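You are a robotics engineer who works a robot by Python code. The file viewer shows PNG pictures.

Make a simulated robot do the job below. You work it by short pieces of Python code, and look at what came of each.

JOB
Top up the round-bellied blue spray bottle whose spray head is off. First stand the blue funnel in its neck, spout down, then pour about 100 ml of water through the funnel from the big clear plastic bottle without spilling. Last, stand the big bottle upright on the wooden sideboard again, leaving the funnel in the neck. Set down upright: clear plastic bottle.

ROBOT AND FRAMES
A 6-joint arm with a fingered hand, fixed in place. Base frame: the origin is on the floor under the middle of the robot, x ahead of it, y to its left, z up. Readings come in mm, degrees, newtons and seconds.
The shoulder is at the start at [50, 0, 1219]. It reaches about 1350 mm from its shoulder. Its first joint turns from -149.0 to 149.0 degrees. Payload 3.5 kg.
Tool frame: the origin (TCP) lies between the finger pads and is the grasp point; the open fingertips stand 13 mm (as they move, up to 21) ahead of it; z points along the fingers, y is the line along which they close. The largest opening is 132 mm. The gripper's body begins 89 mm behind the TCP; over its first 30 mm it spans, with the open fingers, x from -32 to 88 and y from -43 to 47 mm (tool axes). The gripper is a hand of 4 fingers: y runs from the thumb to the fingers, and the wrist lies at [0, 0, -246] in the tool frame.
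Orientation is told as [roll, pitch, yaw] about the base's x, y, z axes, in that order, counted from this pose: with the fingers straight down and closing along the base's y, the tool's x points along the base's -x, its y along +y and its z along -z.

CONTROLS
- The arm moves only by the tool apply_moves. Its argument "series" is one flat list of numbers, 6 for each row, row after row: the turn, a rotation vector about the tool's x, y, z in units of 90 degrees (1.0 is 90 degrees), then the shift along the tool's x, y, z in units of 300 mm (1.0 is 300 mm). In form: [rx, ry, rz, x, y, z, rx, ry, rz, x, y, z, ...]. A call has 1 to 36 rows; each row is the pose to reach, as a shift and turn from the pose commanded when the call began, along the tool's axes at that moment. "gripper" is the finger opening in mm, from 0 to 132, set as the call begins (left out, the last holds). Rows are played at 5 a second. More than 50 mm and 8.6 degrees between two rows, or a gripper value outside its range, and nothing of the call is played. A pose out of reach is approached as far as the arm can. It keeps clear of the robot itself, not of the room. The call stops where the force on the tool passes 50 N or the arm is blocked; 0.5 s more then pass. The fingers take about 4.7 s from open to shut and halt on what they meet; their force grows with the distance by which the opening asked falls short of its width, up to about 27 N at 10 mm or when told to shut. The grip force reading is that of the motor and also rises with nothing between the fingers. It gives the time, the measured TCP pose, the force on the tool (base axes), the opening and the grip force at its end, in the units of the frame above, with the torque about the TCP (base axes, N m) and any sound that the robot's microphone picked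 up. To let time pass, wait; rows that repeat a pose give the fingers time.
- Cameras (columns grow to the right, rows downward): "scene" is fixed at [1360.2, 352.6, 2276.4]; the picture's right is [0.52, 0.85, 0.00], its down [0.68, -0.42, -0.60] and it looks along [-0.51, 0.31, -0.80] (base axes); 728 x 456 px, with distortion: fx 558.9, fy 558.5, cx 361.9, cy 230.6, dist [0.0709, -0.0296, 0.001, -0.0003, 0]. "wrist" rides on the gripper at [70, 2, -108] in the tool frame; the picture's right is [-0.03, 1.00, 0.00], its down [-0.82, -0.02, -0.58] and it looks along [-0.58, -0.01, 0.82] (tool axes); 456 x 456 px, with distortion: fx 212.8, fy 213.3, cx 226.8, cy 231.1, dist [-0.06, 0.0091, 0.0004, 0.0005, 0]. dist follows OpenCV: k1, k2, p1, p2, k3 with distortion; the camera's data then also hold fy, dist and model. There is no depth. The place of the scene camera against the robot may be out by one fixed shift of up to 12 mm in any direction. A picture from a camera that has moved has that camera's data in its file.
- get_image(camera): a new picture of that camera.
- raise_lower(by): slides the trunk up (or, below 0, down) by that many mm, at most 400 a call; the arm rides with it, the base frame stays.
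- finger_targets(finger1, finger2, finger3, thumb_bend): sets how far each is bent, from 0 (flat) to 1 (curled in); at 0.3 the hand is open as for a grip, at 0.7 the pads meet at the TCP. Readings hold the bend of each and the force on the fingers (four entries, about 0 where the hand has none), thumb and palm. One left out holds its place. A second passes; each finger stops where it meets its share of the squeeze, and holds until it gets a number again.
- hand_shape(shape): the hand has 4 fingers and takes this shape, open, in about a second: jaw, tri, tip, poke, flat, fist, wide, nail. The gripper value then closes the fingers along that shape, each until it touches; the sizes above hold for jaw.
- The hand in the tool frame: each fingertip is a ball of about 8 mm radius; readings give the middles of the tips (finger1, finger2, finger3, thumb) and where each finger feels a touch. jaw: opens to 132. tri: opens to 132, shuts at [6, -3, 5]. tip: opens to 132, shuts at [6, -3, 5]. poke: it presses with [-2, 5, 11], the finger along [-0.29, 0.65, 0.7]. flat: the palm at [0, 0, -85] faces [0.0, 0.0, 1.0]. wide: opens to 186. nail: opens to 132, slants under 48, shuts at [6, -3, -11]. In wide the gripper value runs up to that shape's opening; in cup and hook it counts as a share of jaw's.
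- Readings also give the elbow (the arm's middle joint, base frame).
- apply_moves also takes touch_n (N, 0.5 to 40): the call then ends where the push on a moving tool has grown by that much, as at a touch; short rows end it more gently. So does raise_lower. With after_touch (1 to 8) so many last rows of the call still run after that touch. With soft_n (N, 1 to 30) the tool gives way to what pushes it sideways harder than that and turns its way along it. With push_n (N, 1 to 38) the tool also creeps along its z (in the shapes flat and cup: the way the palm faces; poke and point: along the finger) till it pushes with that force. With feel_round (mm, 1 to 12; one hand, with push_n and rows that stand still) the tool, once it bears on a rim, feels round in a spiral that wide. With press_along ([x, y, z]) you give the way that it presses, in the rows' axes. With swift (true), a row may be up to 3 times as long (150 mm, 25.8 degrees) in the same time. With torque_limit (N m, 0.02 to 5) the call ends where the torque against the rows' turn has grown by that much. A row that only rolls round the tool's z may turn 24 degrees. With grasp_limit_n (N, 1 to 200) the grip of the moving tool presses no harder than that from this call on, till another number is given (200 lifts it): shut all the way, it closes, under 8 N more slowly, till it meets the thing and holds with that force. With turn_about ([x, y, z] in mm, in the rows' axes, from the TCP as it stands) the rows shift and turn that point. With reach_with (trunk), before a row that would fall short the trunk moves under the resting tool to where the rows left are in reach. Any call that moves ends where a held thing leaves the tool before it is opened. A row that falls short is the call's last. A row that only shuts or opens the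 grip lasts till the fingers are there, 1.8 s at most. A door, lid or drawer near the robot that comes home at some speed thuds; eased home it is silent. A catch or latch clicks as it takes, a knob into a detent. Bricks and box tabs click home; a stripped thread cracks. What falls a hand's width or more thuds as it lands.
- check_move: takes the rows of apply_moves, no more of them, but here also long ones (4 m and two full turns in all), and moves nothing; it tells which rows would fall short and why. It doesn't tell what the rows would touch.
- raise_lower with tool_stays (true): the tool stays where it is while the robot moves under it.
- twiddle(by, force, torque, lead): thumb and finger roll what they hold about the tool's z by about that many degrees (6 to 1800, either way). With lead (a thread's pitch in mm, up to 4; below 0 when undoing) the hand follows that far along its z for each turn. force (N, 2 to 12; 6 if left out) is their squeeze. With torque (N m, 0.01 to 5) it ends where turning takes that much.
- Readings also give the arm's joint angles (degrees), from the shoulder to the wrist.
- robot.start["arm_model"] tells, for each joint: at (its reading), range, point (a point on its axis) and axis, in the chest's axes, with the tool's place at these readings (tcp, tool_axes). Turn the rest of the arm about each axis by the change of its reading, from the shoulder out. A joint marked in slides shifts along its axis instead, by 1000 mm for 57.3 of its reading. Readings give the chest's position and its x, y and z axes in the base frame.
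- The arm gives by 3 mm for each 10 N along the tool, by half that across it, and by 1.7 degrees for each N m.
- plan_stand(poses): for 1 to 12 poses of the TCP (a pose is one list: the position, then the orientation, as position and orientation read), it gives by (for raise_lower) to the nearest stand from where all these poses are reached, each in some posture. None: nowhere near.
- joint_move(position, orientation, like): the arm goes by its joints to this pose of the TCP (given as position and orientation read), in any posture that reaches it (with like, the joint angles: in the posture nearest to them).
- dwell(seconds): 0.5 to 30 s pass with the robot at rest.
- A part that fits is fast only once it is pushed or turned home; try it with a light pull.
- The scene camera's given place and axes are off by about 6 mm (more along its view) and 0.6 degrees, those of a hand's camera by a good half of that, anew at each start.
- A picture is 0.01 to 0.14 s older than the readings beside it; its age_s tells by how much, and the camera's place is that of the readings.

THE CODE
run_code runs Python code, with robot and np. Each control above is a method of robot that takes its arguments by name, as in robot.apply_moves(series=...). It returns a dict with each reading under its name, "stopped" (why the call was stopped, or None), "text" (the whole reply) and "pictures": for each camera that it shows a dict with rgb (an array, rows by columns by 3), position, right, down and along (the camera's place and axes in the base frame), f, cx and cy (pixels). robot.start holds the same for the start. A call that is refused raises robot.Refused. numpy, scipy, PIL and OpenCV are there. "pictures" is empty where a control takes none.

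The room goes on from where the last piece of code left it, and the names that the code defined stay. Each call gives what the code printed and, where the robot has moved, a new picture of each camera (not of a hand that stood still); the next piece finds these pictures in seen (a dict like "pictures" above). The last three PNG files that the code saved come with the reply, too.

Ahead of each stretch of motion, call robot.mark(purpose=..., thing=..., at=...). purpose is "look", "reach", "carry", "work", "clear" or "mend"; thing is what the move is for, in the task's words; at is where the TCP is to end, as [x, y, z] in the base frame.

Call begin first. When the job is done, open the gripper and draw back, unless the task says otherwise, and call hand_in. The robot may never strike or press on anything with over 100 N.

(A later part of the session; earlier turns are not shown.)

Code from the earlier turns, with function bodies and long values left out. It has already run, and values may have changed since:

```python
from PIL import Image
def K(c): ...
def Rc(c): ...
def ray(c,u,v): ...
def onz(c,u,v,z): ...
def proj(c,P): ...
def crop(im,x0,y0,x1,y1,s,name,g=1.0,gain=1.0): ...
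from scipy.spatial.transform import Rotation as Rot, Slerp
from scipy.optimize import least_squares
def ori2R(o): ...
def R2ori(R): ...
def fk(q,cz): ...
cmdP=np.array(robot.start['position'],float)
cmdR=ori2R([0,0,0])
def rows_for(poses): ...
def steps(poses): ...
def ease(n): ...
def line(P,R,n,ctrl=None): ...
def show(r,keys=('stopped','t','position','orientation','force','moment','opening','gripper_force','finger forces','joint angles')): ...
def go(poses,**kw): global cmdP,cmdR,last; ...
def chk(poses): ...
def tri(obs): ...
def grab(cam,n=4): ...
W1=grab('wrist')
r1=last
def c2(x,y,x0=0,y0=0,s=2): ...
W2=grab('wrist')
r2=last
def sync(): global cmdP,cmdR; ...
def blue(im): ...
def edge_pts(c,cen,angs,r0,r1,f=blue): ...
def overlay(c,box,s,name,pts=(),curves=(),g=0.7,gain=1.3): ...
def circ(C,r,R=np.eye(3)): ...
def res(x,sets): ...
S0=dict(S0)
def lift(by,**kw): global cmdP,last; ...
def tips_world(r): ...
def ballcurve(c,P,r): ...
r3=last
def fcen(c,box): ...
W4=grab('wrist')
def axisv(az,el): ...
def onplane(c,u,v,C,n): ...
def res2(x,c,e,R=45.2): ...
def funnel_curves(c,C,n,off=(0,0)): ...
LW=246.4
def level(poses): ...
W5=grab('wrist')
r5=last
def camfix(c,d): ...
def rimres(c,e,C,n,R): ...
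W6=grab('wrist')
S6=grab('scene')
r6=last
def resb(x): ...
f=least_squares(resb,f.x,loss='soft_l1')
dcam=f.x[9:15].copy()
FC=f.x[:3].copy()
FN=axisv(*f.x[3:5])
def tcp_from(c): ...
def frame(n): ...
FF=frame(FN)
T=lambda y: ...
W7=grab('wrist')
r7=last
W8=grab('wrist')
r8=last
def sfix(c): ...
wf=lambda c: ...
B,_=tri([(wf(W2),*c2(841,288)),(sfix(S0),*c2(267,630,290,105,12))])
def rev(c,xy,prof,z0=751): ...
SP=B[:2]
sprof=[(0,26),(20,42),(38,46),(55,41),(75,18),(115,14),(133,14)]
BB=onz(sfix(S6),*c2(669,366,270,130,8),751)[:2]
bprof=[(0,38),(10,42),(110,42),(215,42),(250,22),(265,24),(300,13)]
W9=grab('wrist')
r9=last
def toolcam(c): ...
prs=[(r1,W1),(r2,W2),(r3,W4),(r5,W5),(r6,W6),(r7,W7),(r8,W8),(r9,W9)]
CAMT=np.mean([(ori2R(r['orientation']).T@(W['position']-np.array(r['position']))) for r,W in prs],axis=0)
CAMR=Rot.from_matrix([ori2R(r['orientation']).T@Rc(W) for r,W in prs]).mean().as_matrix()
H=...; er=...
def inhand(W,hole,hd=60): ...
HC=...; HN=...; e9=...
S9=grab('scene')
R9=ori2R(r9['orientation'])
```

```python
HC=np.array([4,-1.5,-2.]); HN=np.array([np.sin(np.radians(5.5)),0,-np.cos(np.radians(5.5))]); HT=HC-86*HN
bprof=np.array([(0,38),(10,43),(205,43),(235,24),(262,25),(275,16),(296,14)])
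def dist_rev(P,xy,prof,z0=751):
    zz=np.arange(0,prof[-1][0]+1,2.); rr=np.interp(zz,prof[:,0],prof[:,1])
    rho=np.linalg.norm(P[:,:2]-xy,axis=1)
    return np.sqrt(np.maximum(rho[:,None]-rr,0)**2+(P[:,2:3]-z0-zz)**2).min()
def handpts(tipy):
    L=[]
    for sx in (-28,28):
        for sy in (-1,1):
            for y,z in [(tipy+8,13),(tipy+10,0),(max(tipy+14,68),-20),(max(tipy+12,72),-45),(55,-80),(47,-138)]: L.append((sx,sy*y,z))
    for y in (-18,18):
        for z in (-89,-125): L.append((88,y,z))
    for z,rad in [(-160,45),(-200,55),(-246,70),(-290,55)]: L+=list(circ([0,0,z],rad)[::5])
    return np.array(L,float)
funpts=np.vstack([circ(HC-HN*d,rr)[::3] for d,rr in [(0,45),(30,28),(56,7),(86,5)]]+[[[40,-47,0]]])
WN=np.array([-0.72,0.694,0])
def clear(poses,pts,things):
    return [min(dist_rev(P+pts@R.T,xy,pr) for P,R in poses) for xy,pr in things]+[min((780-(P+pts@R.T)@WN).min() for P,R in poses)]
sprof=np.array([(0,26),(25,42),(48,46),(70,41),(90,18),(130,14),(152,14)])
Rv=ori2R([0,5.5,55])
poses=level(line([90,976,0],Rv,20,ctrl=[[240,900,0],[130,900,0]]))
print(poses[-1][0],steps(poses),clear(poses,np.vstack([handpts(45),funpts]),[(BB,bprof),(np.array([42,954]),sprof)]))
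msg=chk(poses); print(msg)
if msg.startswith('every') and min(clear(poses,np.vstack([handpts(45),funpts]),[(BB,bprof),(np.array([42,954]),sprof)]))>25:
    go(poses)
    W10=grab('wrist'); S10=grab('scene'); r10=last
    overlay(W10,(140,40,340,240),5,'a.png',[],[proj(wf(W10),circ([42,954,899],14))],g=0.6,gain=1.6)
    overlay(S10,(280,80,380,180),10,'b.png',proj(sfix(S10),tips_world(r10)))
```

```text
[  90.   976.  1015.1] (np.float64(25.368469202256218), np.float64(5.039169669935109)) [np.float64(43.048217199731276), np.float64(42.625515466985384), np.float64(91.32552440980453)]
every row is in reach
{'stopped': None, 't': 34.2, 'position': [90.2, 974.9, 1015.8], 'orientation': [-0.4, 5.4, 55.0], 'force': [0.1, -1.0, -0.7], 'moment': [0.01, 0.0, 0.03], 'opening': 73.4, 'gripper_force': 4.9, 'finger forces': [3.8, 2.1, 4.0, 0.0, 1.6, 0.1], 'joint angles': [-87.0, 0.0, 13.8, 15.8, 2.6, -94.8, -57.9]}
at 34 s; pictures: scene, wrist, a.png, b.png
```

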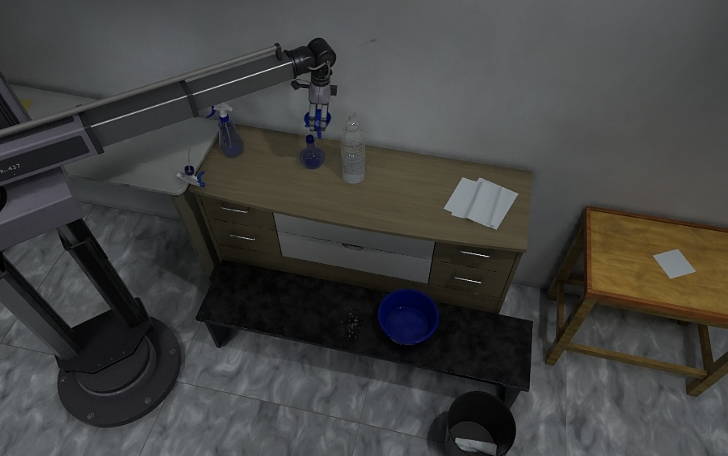

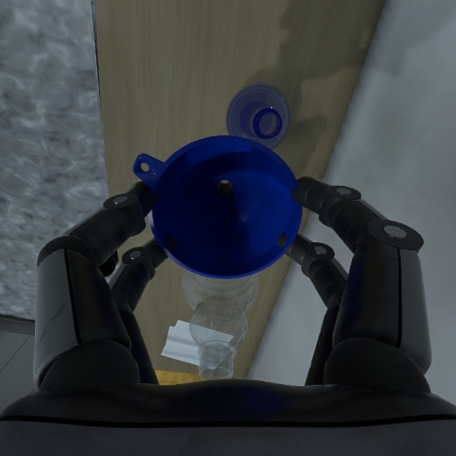

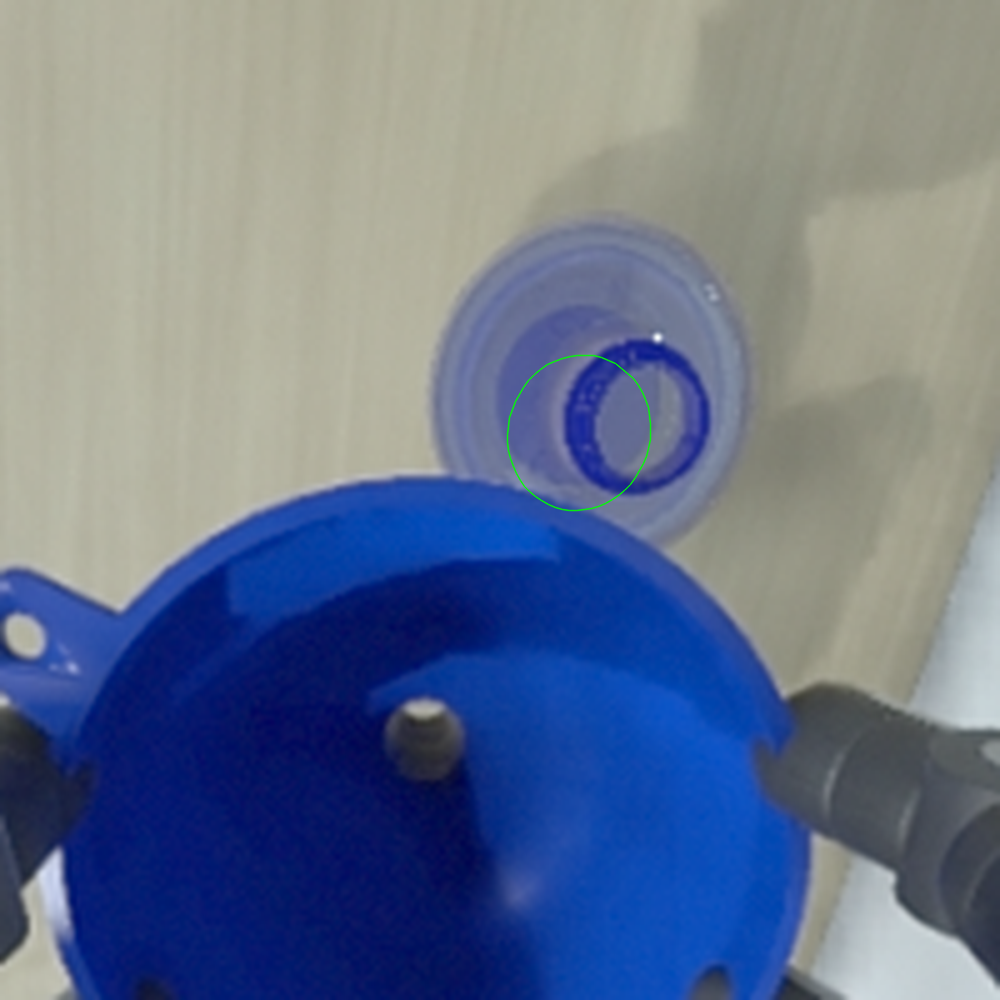

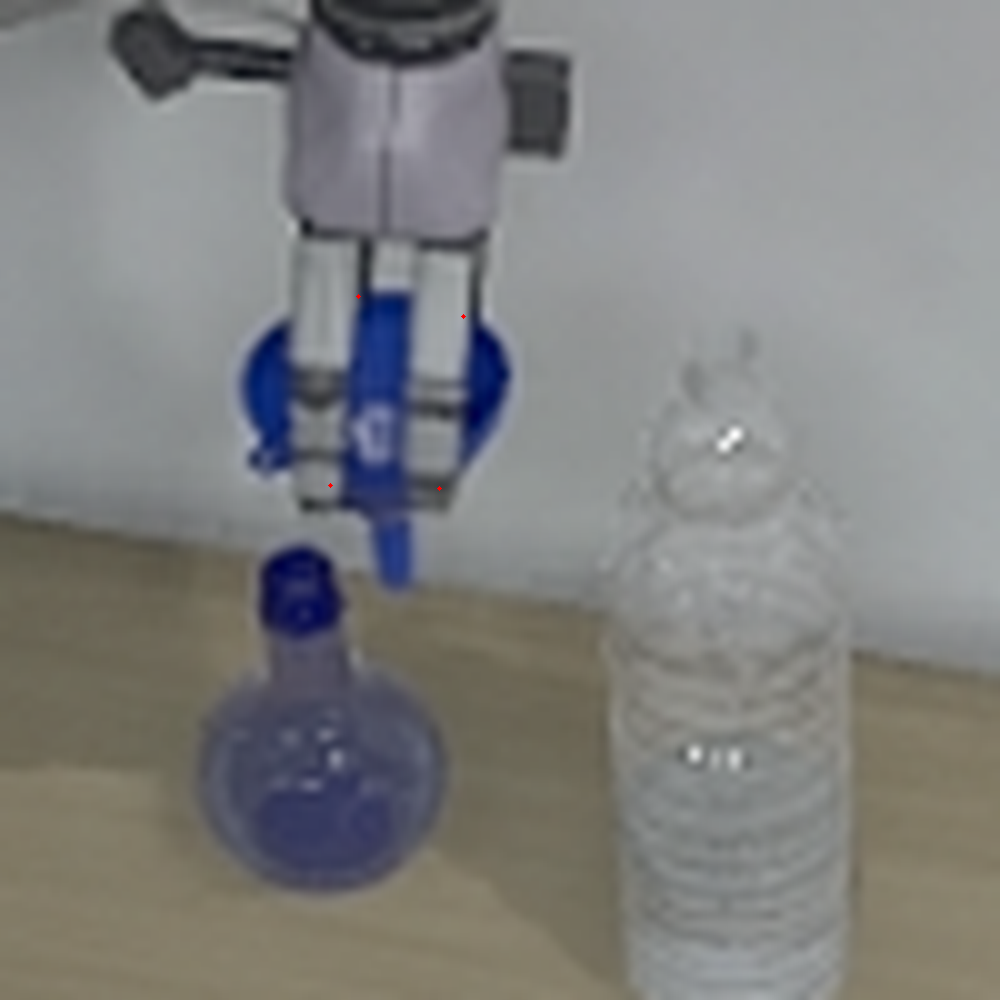

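```python
R10=ori2R(r10['orientation'])
NK,er=tri([(wf(W10),*c2(646,419,140,40,5)),(sfix(S10),*c2(297,574,280,80,10))]); print('neck',NK,er)
print('belly',tri([(wf(W10),*c2(591,390,140,40,5)),(sfix(S0),*c2(267,630,290,105,12)),(wf(W2),*c2(841,288))]))
print('tcp by cam',tcp_from(W10)[0],r10['position'],fk(r10['joint angles'],r10['chest position'][2])[0],cmdP)
tipw=r10['position']+R10@HT; print(tipw,proj(sfix(S10),tipw),c2(395,576,280,80,10))
inhand(W10,c2(425,740,140,40,5),57)
overlay(W10,(220,80,300,160),12,'a.png',[],[proj(wf(W10),circ(NK,12.5)),proj(wf(W10),circ(NK,10.5))],g=0.7,gain=1.6)
def funnel_curves(c,C,n,off=(0,0)):
    return [proj(c,circ(C-n*d,r,frame(n)))+off for d,r in [(0,45),(56,7),(86,5)]]
overlay(S10,(290,100,345,155),18,'b.png',[],funnel_curves(sfix(S10),r10['position']+R10@HC,R10@HN)+[proj(sfix(S10),circ(NK,12.5))])
overlay(W10,(160,270,280,390),8,'c.png',[],rev(wf(W10),BB,[(205,43),(262,25),(296,13)]),g=1,gain=1.8)
```

```text
neck [ 28.  960.4 884.8] [1. 1.]
belly (array([ 26.2, 959.7, 782. ]), array([0.4, 2.2, 2. ]))
tcp by cam [  91.1  974.7 1015.3] [90.2, 974.9, 1015.8] [  89.8  975.2 1015.6] [  90.   976.  1015.1]
[ 89.8 970.7 932.2] [[319.8 136.4]] (319.05, 137.15)
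rim [ 4.1 -1.4 -2.2] tilt [5.4 0.3] tip [-4.  -1.8 84.4] 0.9615641255982904
at 34 s; pictures: a.png, b.png, c.png
```

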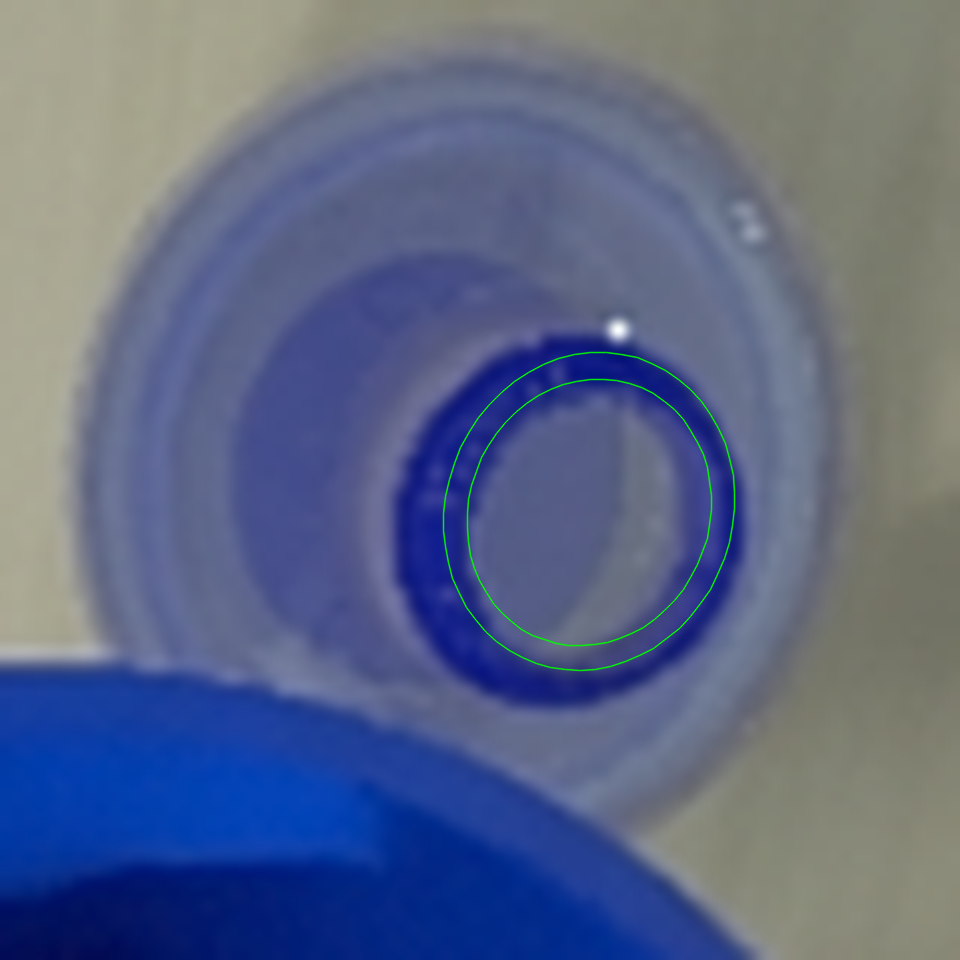

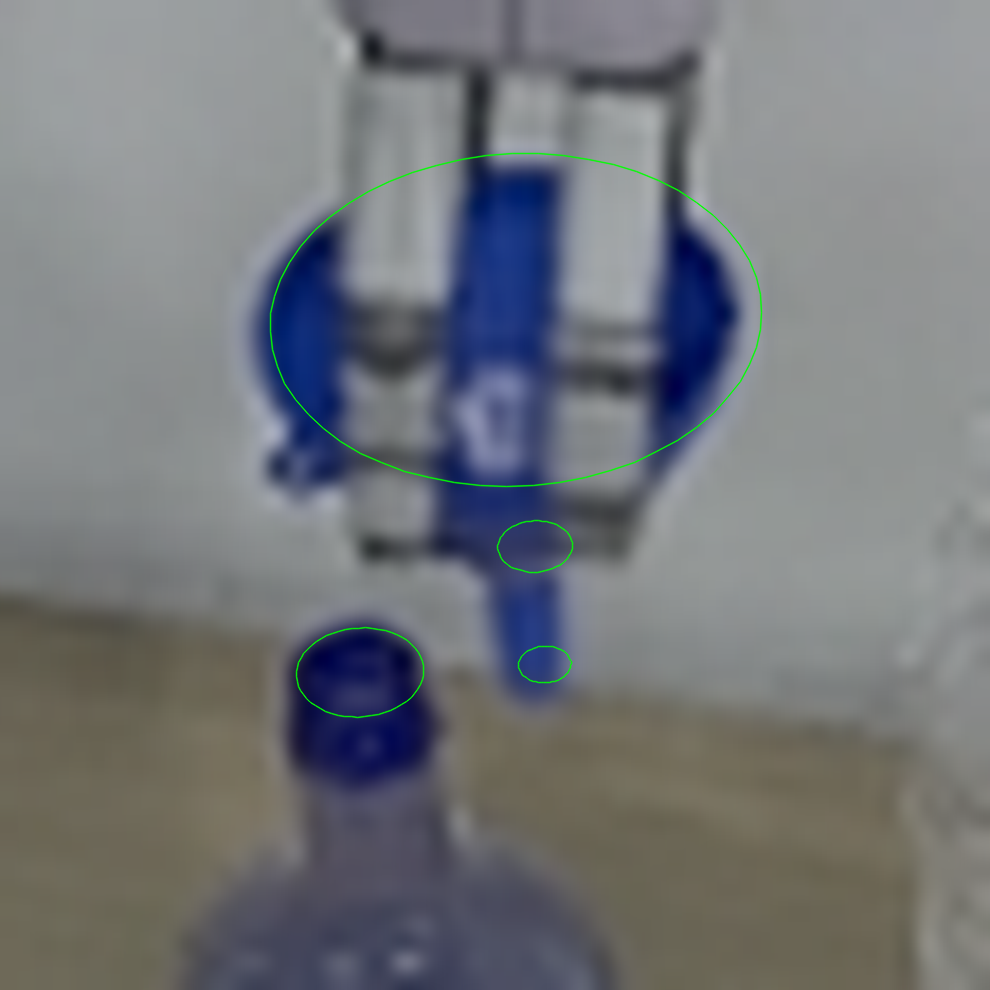

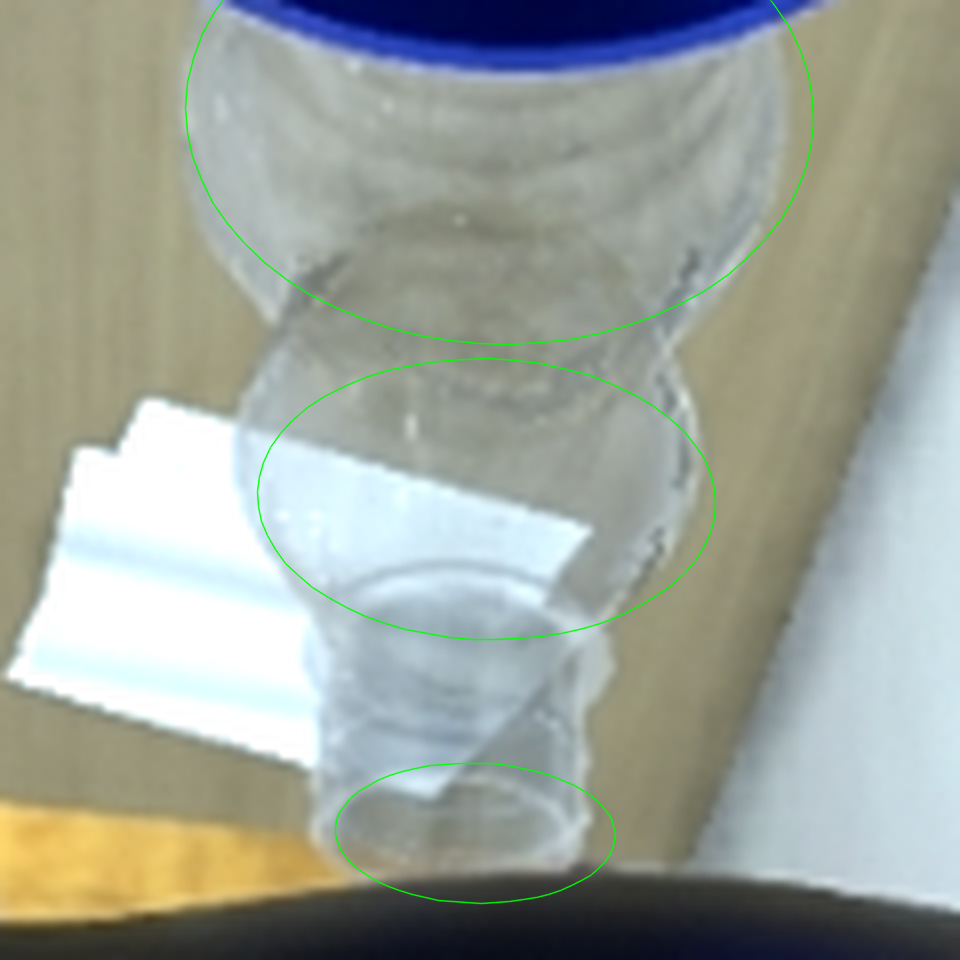

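```python
NK=np.array([27.3,960.7,884.])
Pt=NK-Rv@HT
robot.mark(purpose='carry',thing='blue funnel',at=[float(Pt[0]),float(Pt[1]),934])
go(level(line(Pt,Rv,8)))
lift(-36)
W11=grab('wrist'); S11=grab('scene'); r11=last; R11=ori2R(r11['orientation'])
print(r11['position']+R11@HT, tcp_from(W11)[0]+tcp_from(W11)[1]@HT)
overlay(W11,(170,120,290,240),8,'a.png',[],[proj(wf(W11),circ(NK,10.5))],g=0.7,gain=1.6)
overlay(S11,(282,105,337,160),18,'b.png')
```

```text
{'stopped': None, 't': 36.2, 'position': [28.4, 963.7, 1014.6], 'orientation': [-0.3, 5.4, 55.1], 'force': [-0.2, 0.4, -0.4], 'moment': [-0.02, 0.0, 0.01], 'opening': 73.4, 'gripper_force': 5.6, 'finger forces': [3.7, 2.0, 4.0, 0.1, 1.6, 0.0], 'joint angles': [-90.6, 0.0, 13.5, 15.4, 2.9, -94.6, -54.3]}
{'stopped': None, 't': 37.3, 'position': [27.5, 962.4, 980.1], 'orientation': [-0.2, 5.3, 55.0], 'force': [-0.5, 0.1, -0.7], 'moment': [-0.01, 0.0, 0.01], 'opening': 73.4, 'gripper_force': 5.3, 'finger forces': [3.8, 2.1, 4.0, 0.1, 1.6, 0.0], 'joint angles': [-90.6, 0.0, 13.5, 15.4, 2.9, -94.6, -54.4]}
[ 27.  958.5 896.5] [ 28.1 959.6 894. ]
at 37 s; pictures: scene, wrist, a.png, b.png
```

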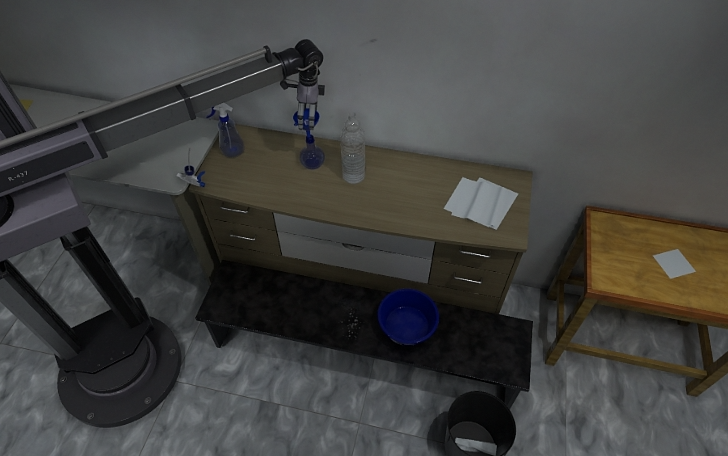

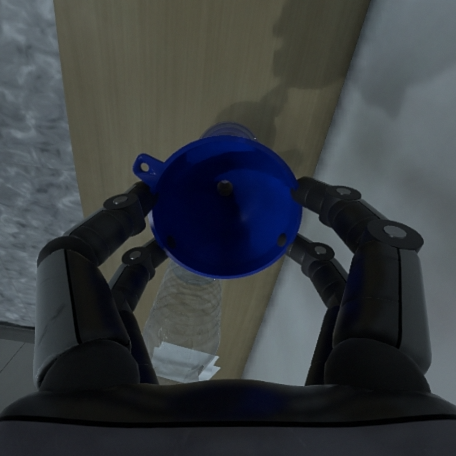

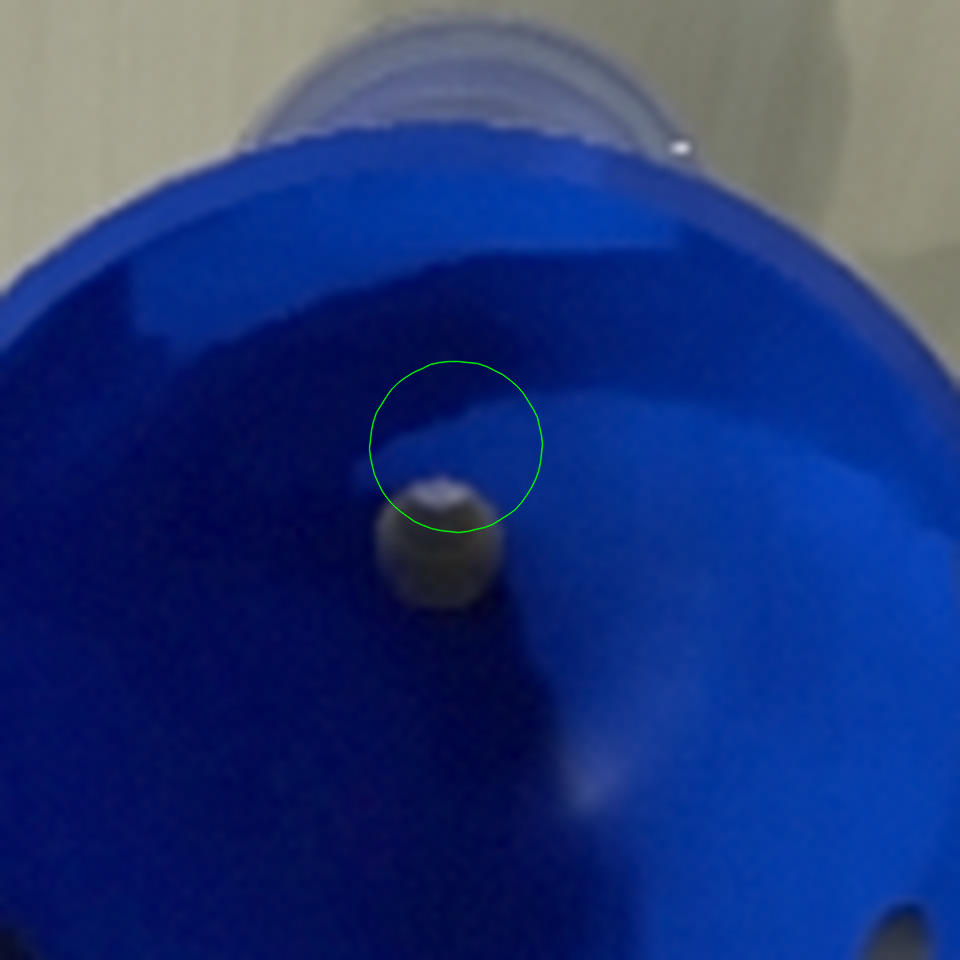

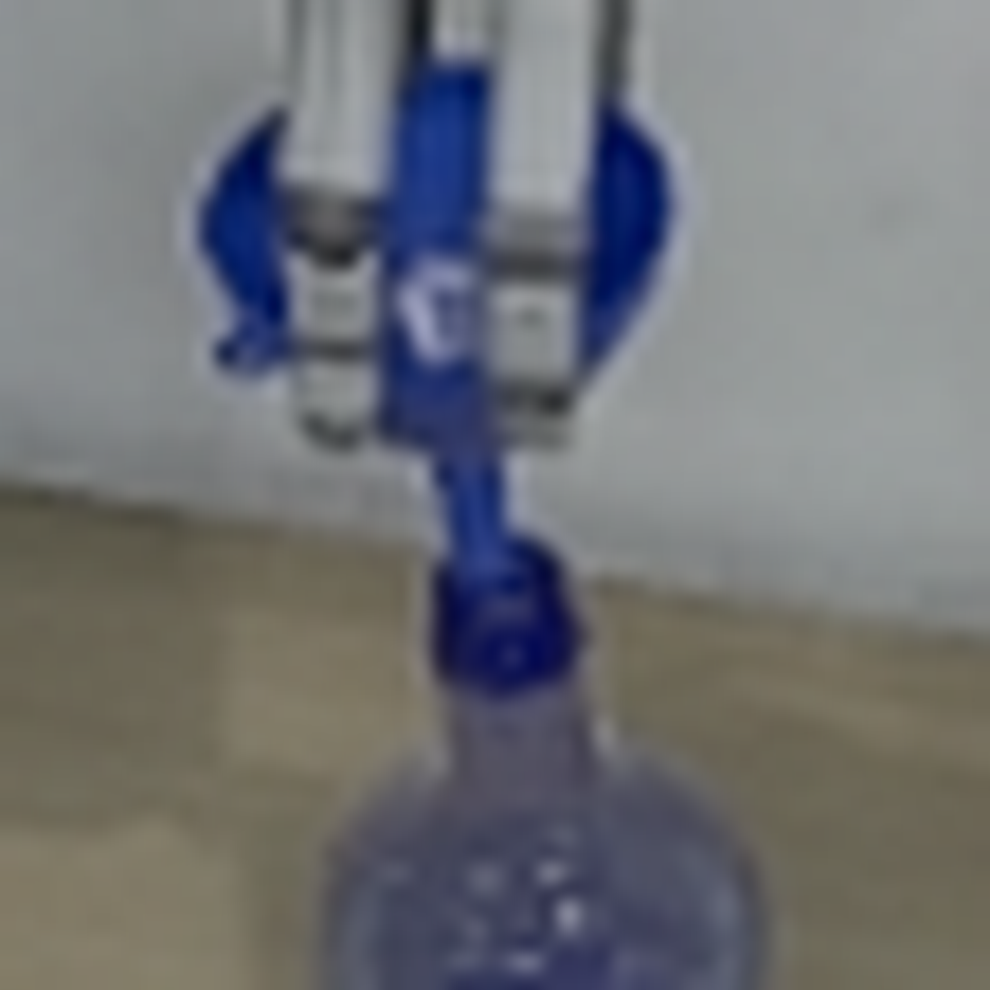

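```python
go(level(line(cmdP+[0,2.5,0],cmdR,2)))
r=lift(-50,touch_n=1.5)
W12=grab('wrist'); S12=grab('scene'); r12=last; R12=ori2R(r12['orientation'])
print(r12['position']+R12@HT, tcp_from(W12)[0]+tcp_from(W12)[1]@HT)
overlay(W12,(120,100,340,300),4,'a.png',[],[proj(wf(W12),circ(NK,10.5))]+funnel_curves(toolcam(W12),HC,HN),g=0.7,gain=1.6)
overlay(S12,(277,110,342,175),15,'b.png')
```

```text
{'stopped': None, 't': 37.9, 'position': [29.0, 966.7, 979.3], 'orientation': [-0.4, 5.3, 55.0], 'force': [0.1, 0.5, 0.1], 'moment': [-0.02, -0.01, 0.02], 'opening': 73.4, 'gripper_force': 4.9, 'finger forces': [3.8, 2.1, 4.0, 0.1, 1.7, 0.0], 'joint angles': [-90.6, 0.0, 13.5, 15.5, 2.9, -94.6, -54.4]}
t: 41.0
position: [28.3, 966.0, 940.2]
orientation: [-0.4, 5.3, 55.0]
force: [-0.1, 0.2, -0.7]
moment: [0.01, -0.03, -0.03]
opening: 72.8
gripper_force: 4.8
shape: jaw
bend: [0.49, 0.51, 0.49, 0.46]
finger forces: [3.9, 2.0, 3.9, 0.0, 2.0, 0.0]
fingertips: [[17.9, 43.6, 5.0], [-17.9, 39.6, 4.7], [-17.8, -42.6, 4.5], [17.3, -48.2, 5.1]]
touch: [[17.8, 37.1, 4.5], [-16.2, 32.6, 4.7], [-15.2, -39.0, 5.0], [16.2, -43.5, 0.7]]
joint angles: [-90.5, 0.0, 13.5, 15.5, 2.9, -94.6, -54.4]
elbow: [42.3, 886.1, 1183.9]
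trunk travel left (down, up): [-849.0, 121.0]
chest position: [0.4, 0.0, 1184.3]
chest axes: [[1.0, 0.0, 0.0], [0.0, 1.0, 0.0], [0.0, 0.0, 1.0]]
stopped: the force on the tool changed by as much as was asked; the commanded pose is now the measured one
{'stopped': 'the force on the tool changed by as much as was asked; the commanded pose is now the measured one', 't': 41.0, 'position': [28.3, 966.0, 940.2], 'orientation': [-0.4, 5.3, 55.0], 'force': [-0.1, 0.2, -0.7], 'moment': [0.01, -0.03, -0.03], 'opening': 72.8, 'gripper_force': 4.8, 'finger forces': [3.9, 2.0, 3.9, 0.0, 2.0, 0.0], 'joint angles': [-90.5, 0.0, 13.5, 15.5, 2.9, -94.6, -54.4]}
[ 28.  961.9 856.6] [ 29.4 962.6 855.3]
at 41 s; pictures: scene, wrist, a.png, b.png
```

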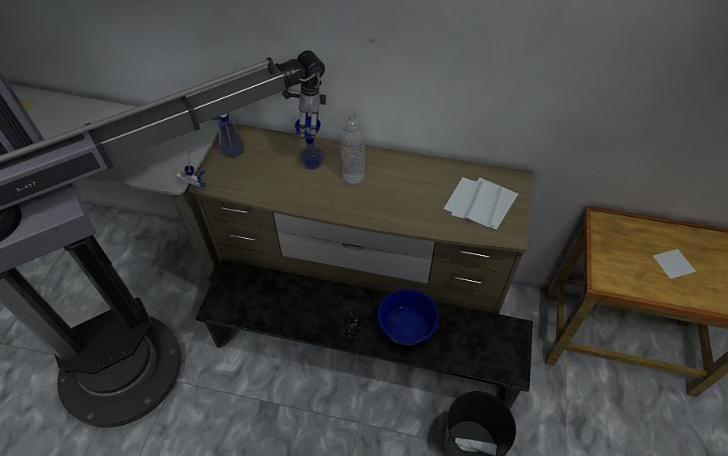

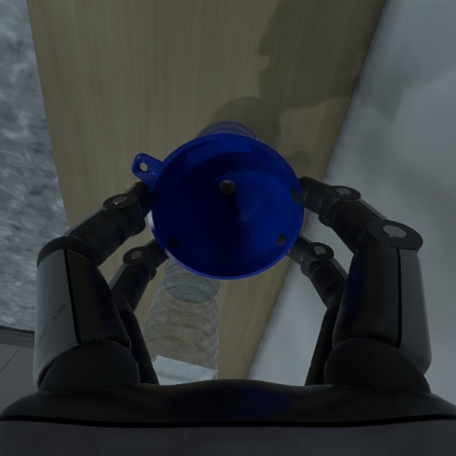

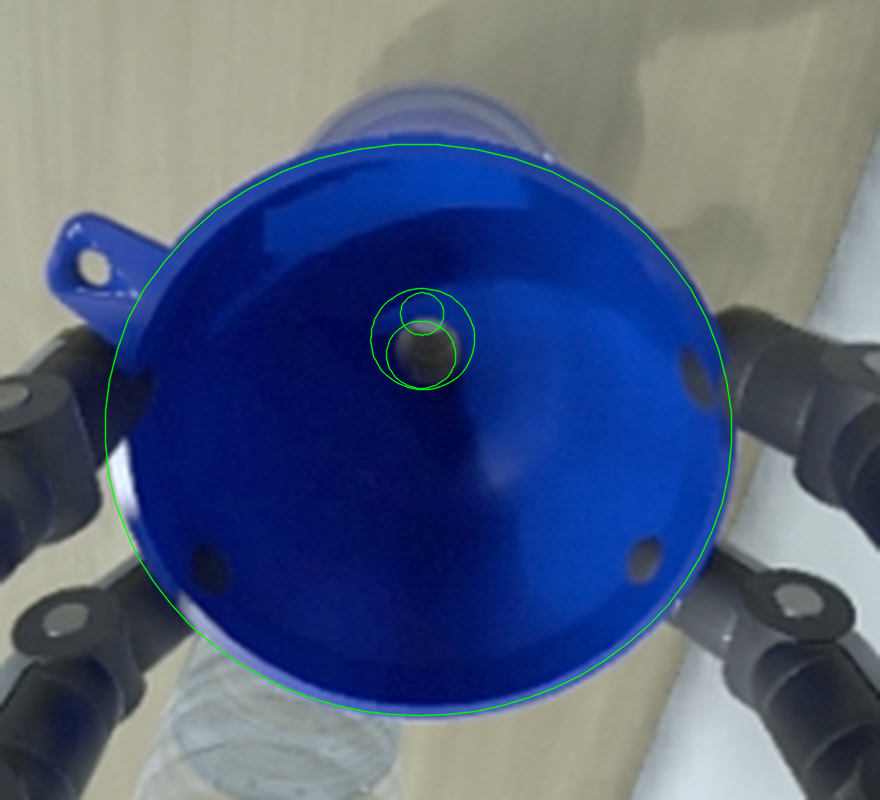

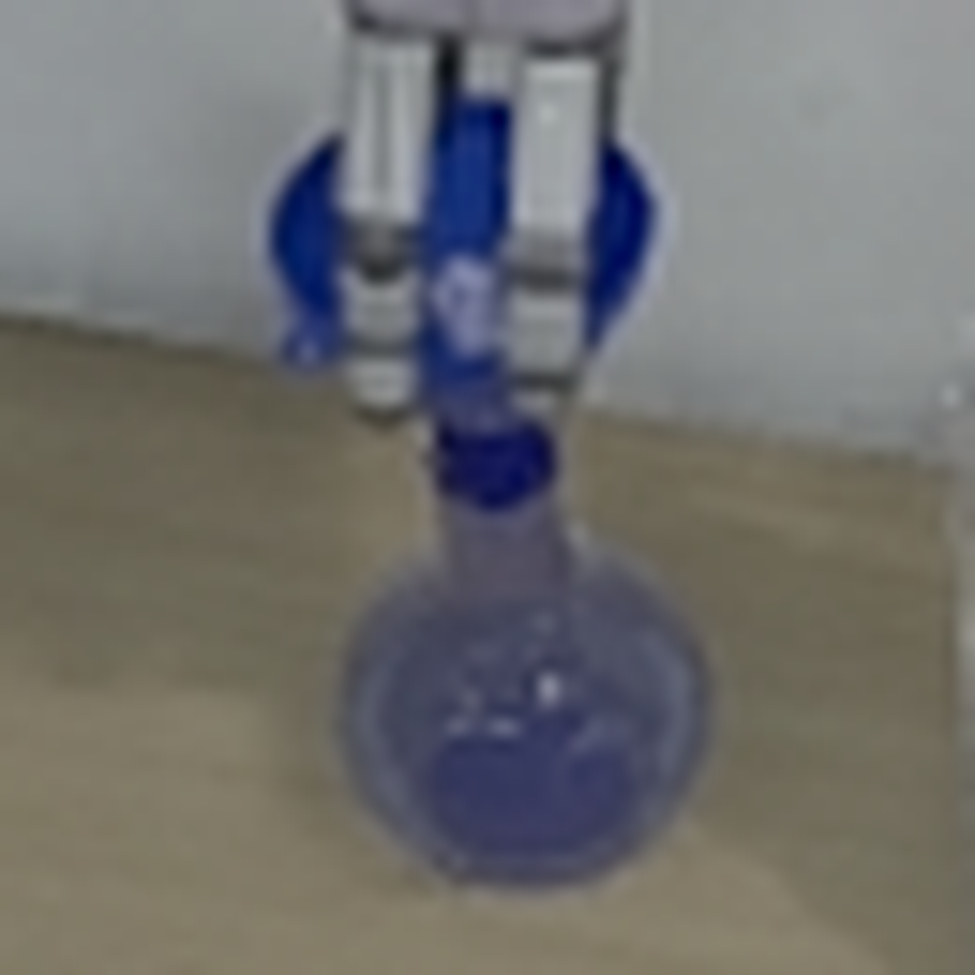

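```python
robot.mark(purpose='clear',thing='blue funnel',at=[float(cmdP[0]),float(cmdP[1]),float(cmdP[2])])
go([(cmdP,cmdR)],gripper=124)
W13=grab('wrist'); S13=grab('scene'); r13=last
overlay(W13,(120,100,340,300),4,'a.png',[],[proj(wf(W13),circ(NK,10.5))]+funnel_curves(toolcam(W13),HC,HN),g=0.7,gain=1.6)
ims=[np.array(crop(S['rgb'],290,110,332,175,9,'t.png',0.7,1.4)) for S in (S11,S12,S13)]
Image.fromarray(np.hstack(ims)).save('b.png')
```

```text
{'stopped': None, 't': 42.6, 'position': [28.3, 966.1, 940.1], 'orientation': [-0.4, 5.4, 54.9], 'force': [0.1, 0.5, -0.2], 'moment': [0.03, -0.01, 0.01], 'opening': 124.5, 'gripper_force': 0.0, 'finger forces': [0.0, 0.0, 0.0, 0.0, 0.1, 0.1], 'joint angles': [-90.5, 0.0, 13.5, 15.5, 2.9, -94.6, -54.4]}
at 43 s; pictures: scene, wrist, a.png, t.png, b.png
```

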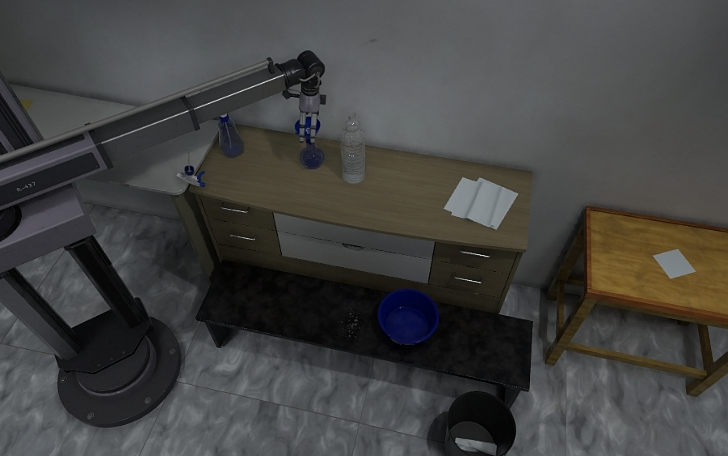

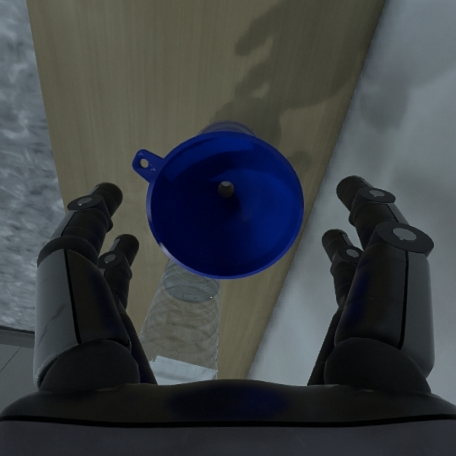

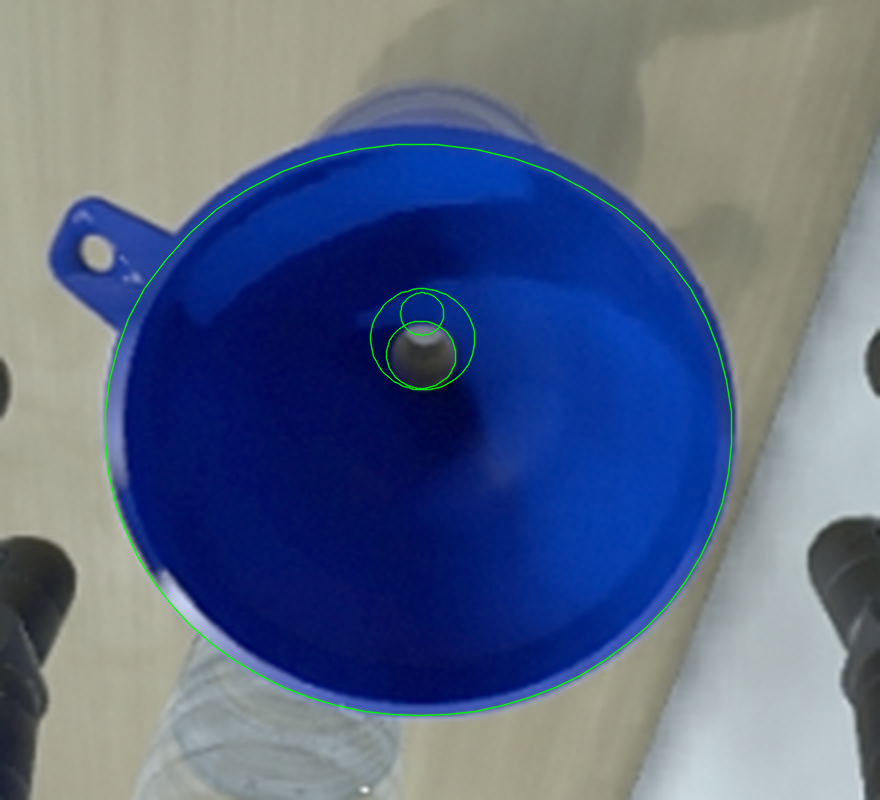

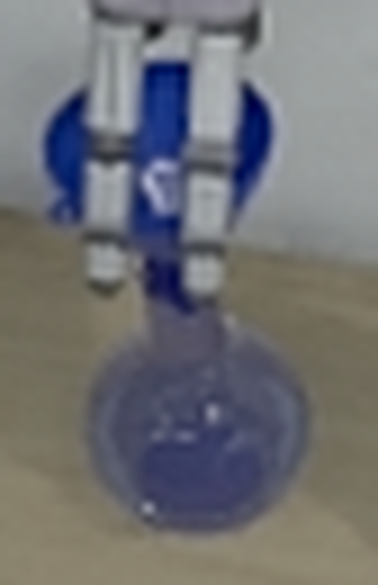

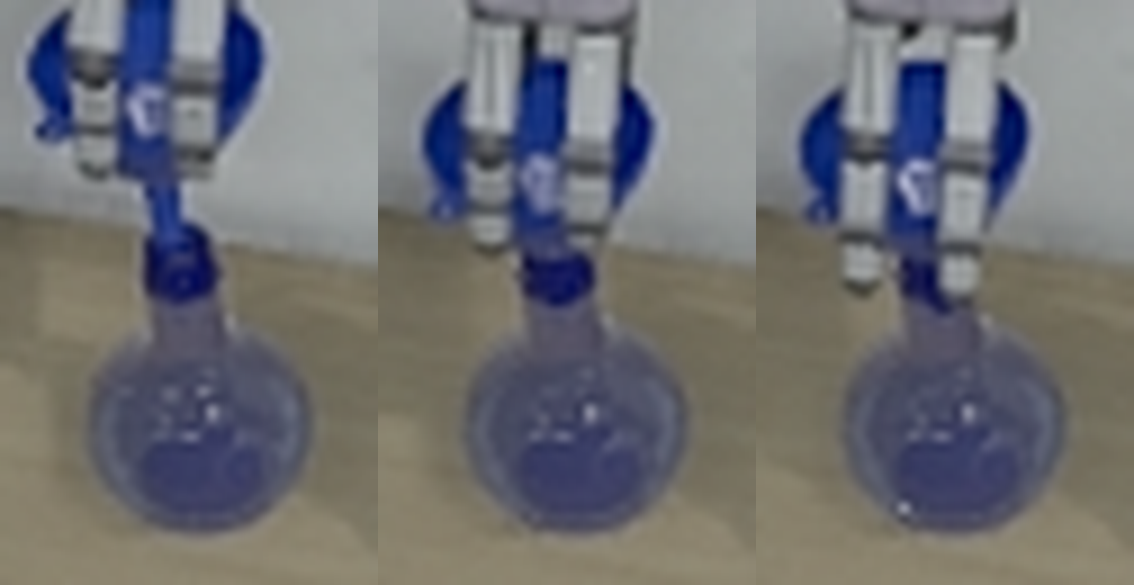

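```python
e13=edge_pts(W13,(225,205),[a for a in range(0,360,5) if not (195<a<228 or 105<a<180)],60,88)
def rs(x):
    n=np.array([x[3],x[4],1]); n/=np.linalg.norm(n)
    return np.concatenate([rimres(wf(W13),e13,x[:3],n,45.0),3*(proj(wf(W13),x[:3]-57*n)[0]-c2(424,355,120,100,4))])
s=least_squares(rs,[27,960,941,0,0]); print('funnel',s.x[:3],np.degrees(s.x[3:]),s.fun.std()); FU=s.x[:3].copy(); FUN=np.array([s.x[3],s.x[4],1]); FUN/=np.linalg.norm(FUN)
tc=toolcam(W8)
for nm,pts in [('tip74',[(376,194),(399,233),(377,372)]),('tip65',[(372,193),(409,235),(374,372)]),('tip44',[(343,192),(396,231),(372,372)])]:
    print(nm,[onplane(tc,u,v,np.array([27.,0,0]),np.array([1.,0,0])) for u,v in pts])
BB=np.array([162.3,1058.]); 
prof=[(0,36),(72,41),(200,42),(240,22),(259,25),(277,16),(294,13)]
overlay(W13,(130,240,250,390),6,'a.png',[],rev(wf(W13),BB,prof[:3]),g=1,gain=1.8)
overlay(W10,(160,270,280,390),8,'b.png',[],rev(wf(W10),BB,prof[2:]),g=1,gain=1.8)
overlay(W5,(300,0,456,340),3,'c.png',[],rev(wf(W5),BB,prof[1:]))
```

```text
funnel [ 27.  959.9 942.5] [-1.6 -3.2] 1.002564164226457
tip74 [array([ 27. ,  69.1, -19.4]), array([ 27. ,  59.5, -49.6]), array([ 27. ,  27.6, -91.3])]
tip65 [array([ 27. ,  67.8, -18.3]), array([ 27. ,  62.3, -50.8]), array([ 27. ,  27. , -91.3])]
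tip44 [array([ 27. ,  54.6, -16.8]), array([ 27. ,  59.2, -48.4]), array([ 27. ,  26.6, -91.3])]
at 43 s; pictures: a.png, b.png, c.png
```

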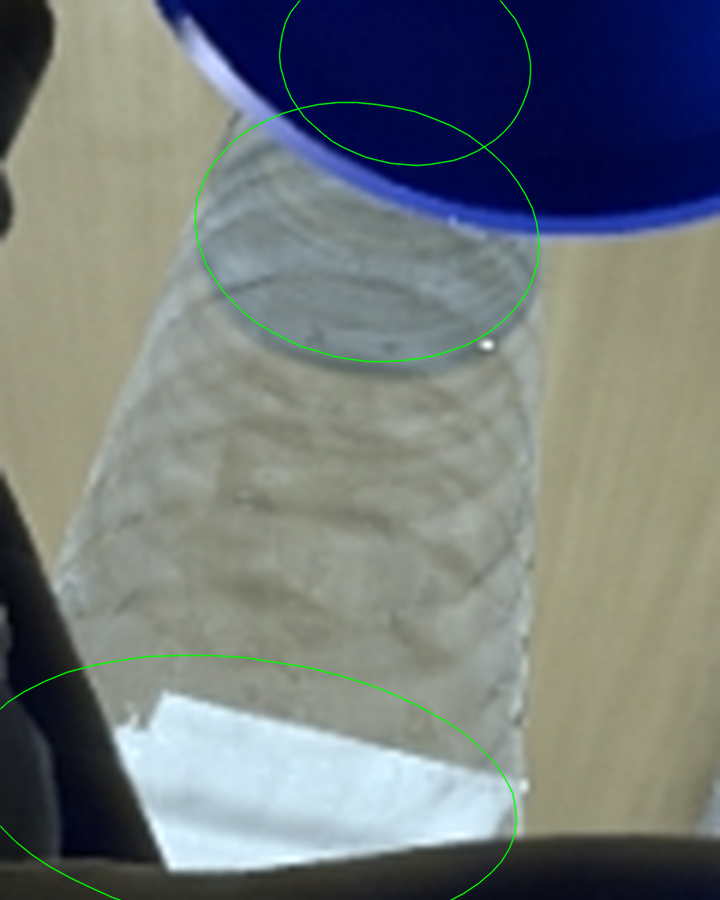

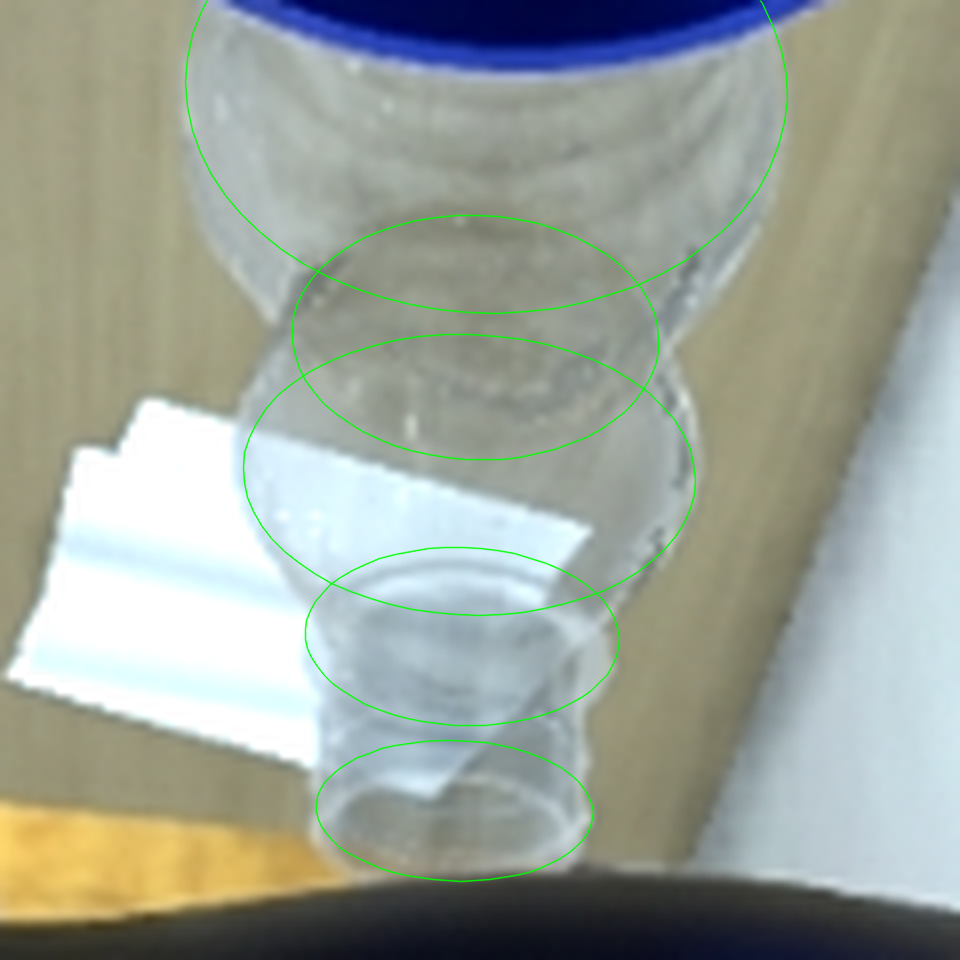

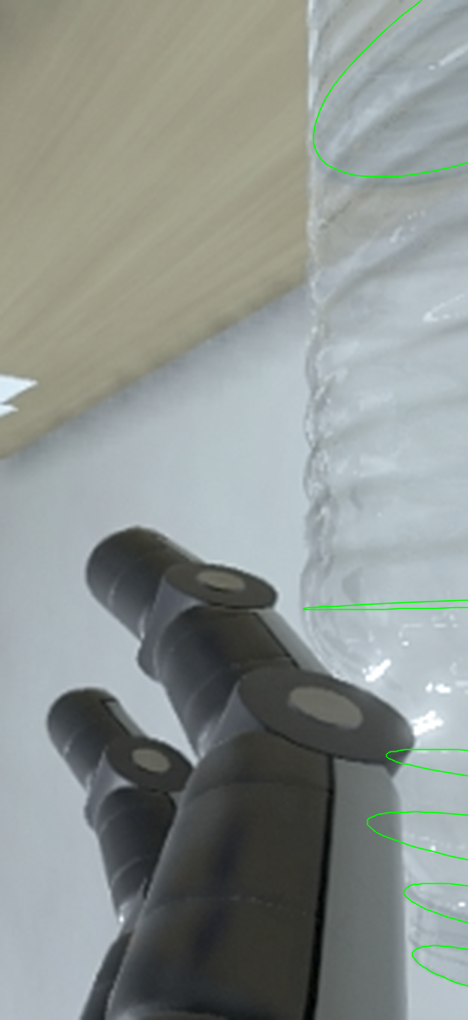

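```python
robot.mark(purpose='clear',thing='blue funnel',at=[float(cmdP[0]),float(cmdP[1]),985])
lift(45)
W14=grab('wrist'); S14=grab('scene'); r14=last
PSI=125.; hdir=np.array([np.cos(np.radians(PSI)),np.sin(np.radians(PSI)),0]); Rb=ori2R([0,-90,PSI])
Ppre=np.array([*BB,0])-80*hdir
wc=Ppre-LW*hdir; az=np.degrees(np.arctan2(wc[1],wc[0]-50)); print(wc,az)
def pose_from_wrist(xy,w,cz):
    def F(x): return fk([x[0],0,x[1]/2,x[1]/2,*w],cz)
    s=least_squares(lambda x:F(x)[0][:2]-xy,[-80,20]); return F(s.x),s.x
def wrist_of(P,R,w0):
    cz=P[2]-LW*R[2,2]
    def rs(x):
        p,r=fk([x[0],0,x[1]/2,x[1]/2,*x[2:]],cz); return np.r_[p-P,200*Rot.from_matrix(r.T@R).as_rotvec()]
    return least_squares(rs,[-80,20,*w0]).x
q0=wrist_of(cmdP,cmdR,last['joint angles'][4:]); w0=q0[2:]; w1=np.array([-90,PSI-az,0.]); cz=cmdP[2]-LW*cmdR[2,2]
n=32
tt=np.arange(1,n+1)/n
vel=np.minimum(1,np.minimum(tt-.5/n,1-tt+.5/n)/0.22); ss=np.cumsum(vel)/vel.sum()
def bez(pts,s):
    q=[np.array(p,float) for p in pts]
    while len(q)>1: q=[a+(b-a)*s for a,b in zip(q,q[1:])]
    return q[0]
poses=[];qs=[]
for s_ in ss:
    s5=1-(1-s_)**1.5
    w=w0+(w1-w0)*np.array([s5,s_,s5])
    ps,q=pose_from_wrist(bez([cmdP[:2],[50,900],[200,870],Ppre[:2]],s_),w,cz); poses.append(ps); qs.append(np.r_[q,w])
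print(np.array(qs)[::3]); print(np.array([p[0] for p in poses])[::3]); print(poses[-1][0],np.degrees(Rot.from_matrix(poses[-1][1].T@Rb).magnitude()))
fprof=np.array([(0,26),(25,44),(40,46),(70,38),(85,16),(135,14),(185,45),(192,47)])
print(steps(poses),clear(poses,handpts(74),[(BB,bprof),(FU[:2],fprof)]))
print(chk(poses))
ext=poses+[(poses[-1][0],poses[-1][1]@Rot.from_euler('z',a,degrees=True).as_matrix()) for a in (-30,-60,-100)]
print(robot.check_move(series=rows_for(ext))['text'])
overlay(W14,(120,90,340,290),4,'a.png',[],funnel_curves(wf(W14),FU,FUN),g=0.7,gain=1.6)
```

```text
{'stopped': None, 't': 43.8, 'position': [28.7, 966.5, 983.8], 'orientation': [-0.4, 5.4, 55.1], 'force': [0.5, 0.7, 0.2], 'moment': [-0.02, 0.01, 0.02], 'opening': 124.9, 'gripper_force': 0.0, 'finger forces': [0.0, 0.0, 0.1, 0.0, 0.1, 0.0], 'joint angles': [-90.5, 0.0, 13.5, 15.5, 2.9, -94.6, -54.4]}
[349.5 790.6   0. ] 69.25171726228625
[[-90.7  28.8   2.4 -94.1 -54.1]
 [-92.   26.8  -3.5 -87.7 -50.7]
 [-94.3  22.3 -15.9 -73.6 -43.4]
 [-95.5  17.1 -30.9 -55.5 -34.6]
 [-93.9  13.3 -44.7 -37.5 -26.5]
 [-89.7  11.3 -57.2 -19.4 -19.2]
 [-83.9  11.  -68.3  -1.3 -12.7]
 [-77.9  12.4 -77.7  16.7  -7.2]
 [-72.8  15.4 -85.2  34.8  -2.8]
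 [-70.1  18.9 -89.1  48.9  -0.5]
 [-69.3  20.8 -90.   55.3  -0. ]]
[[  28.5  965.4  985. ]
 [  32.   957.2  984.8]
 [  44.1  940.8 1003.3]
 [  66.4  923.9 1056.3]
 [  93.7  912.8 1124. ]
 [ 123.3  908.6 1186.2]
 [ 152.3  912.5 1228.4]
 [ 177.9  925.9 1245.6]
 [ 197.2  949.8 1242.4]
 [ 206.2  976.7 1233.5]
 [ 208.1  991.4 1230.6]]
[ 208.2  992.5 1230.5] 0.003986695198804682
(np.float64(24.980616030875925), np.float64(7.781351180528678)) [np.float64(86.89626741296078), np.float64(36.86321240950797), np.float64(38.85823996995475)]
every row is in reach
every row is in reach
fingertips at the last pose, as now bent (base frame): [[230.0, 1015.0, 1163.0], [201.0, 995.0, 1157.0], [181.0, 981.0, 1295.0], [211.0, 1002.0, 1301.0]]
at 44 s; pictures: scene, wrist, a.png
```

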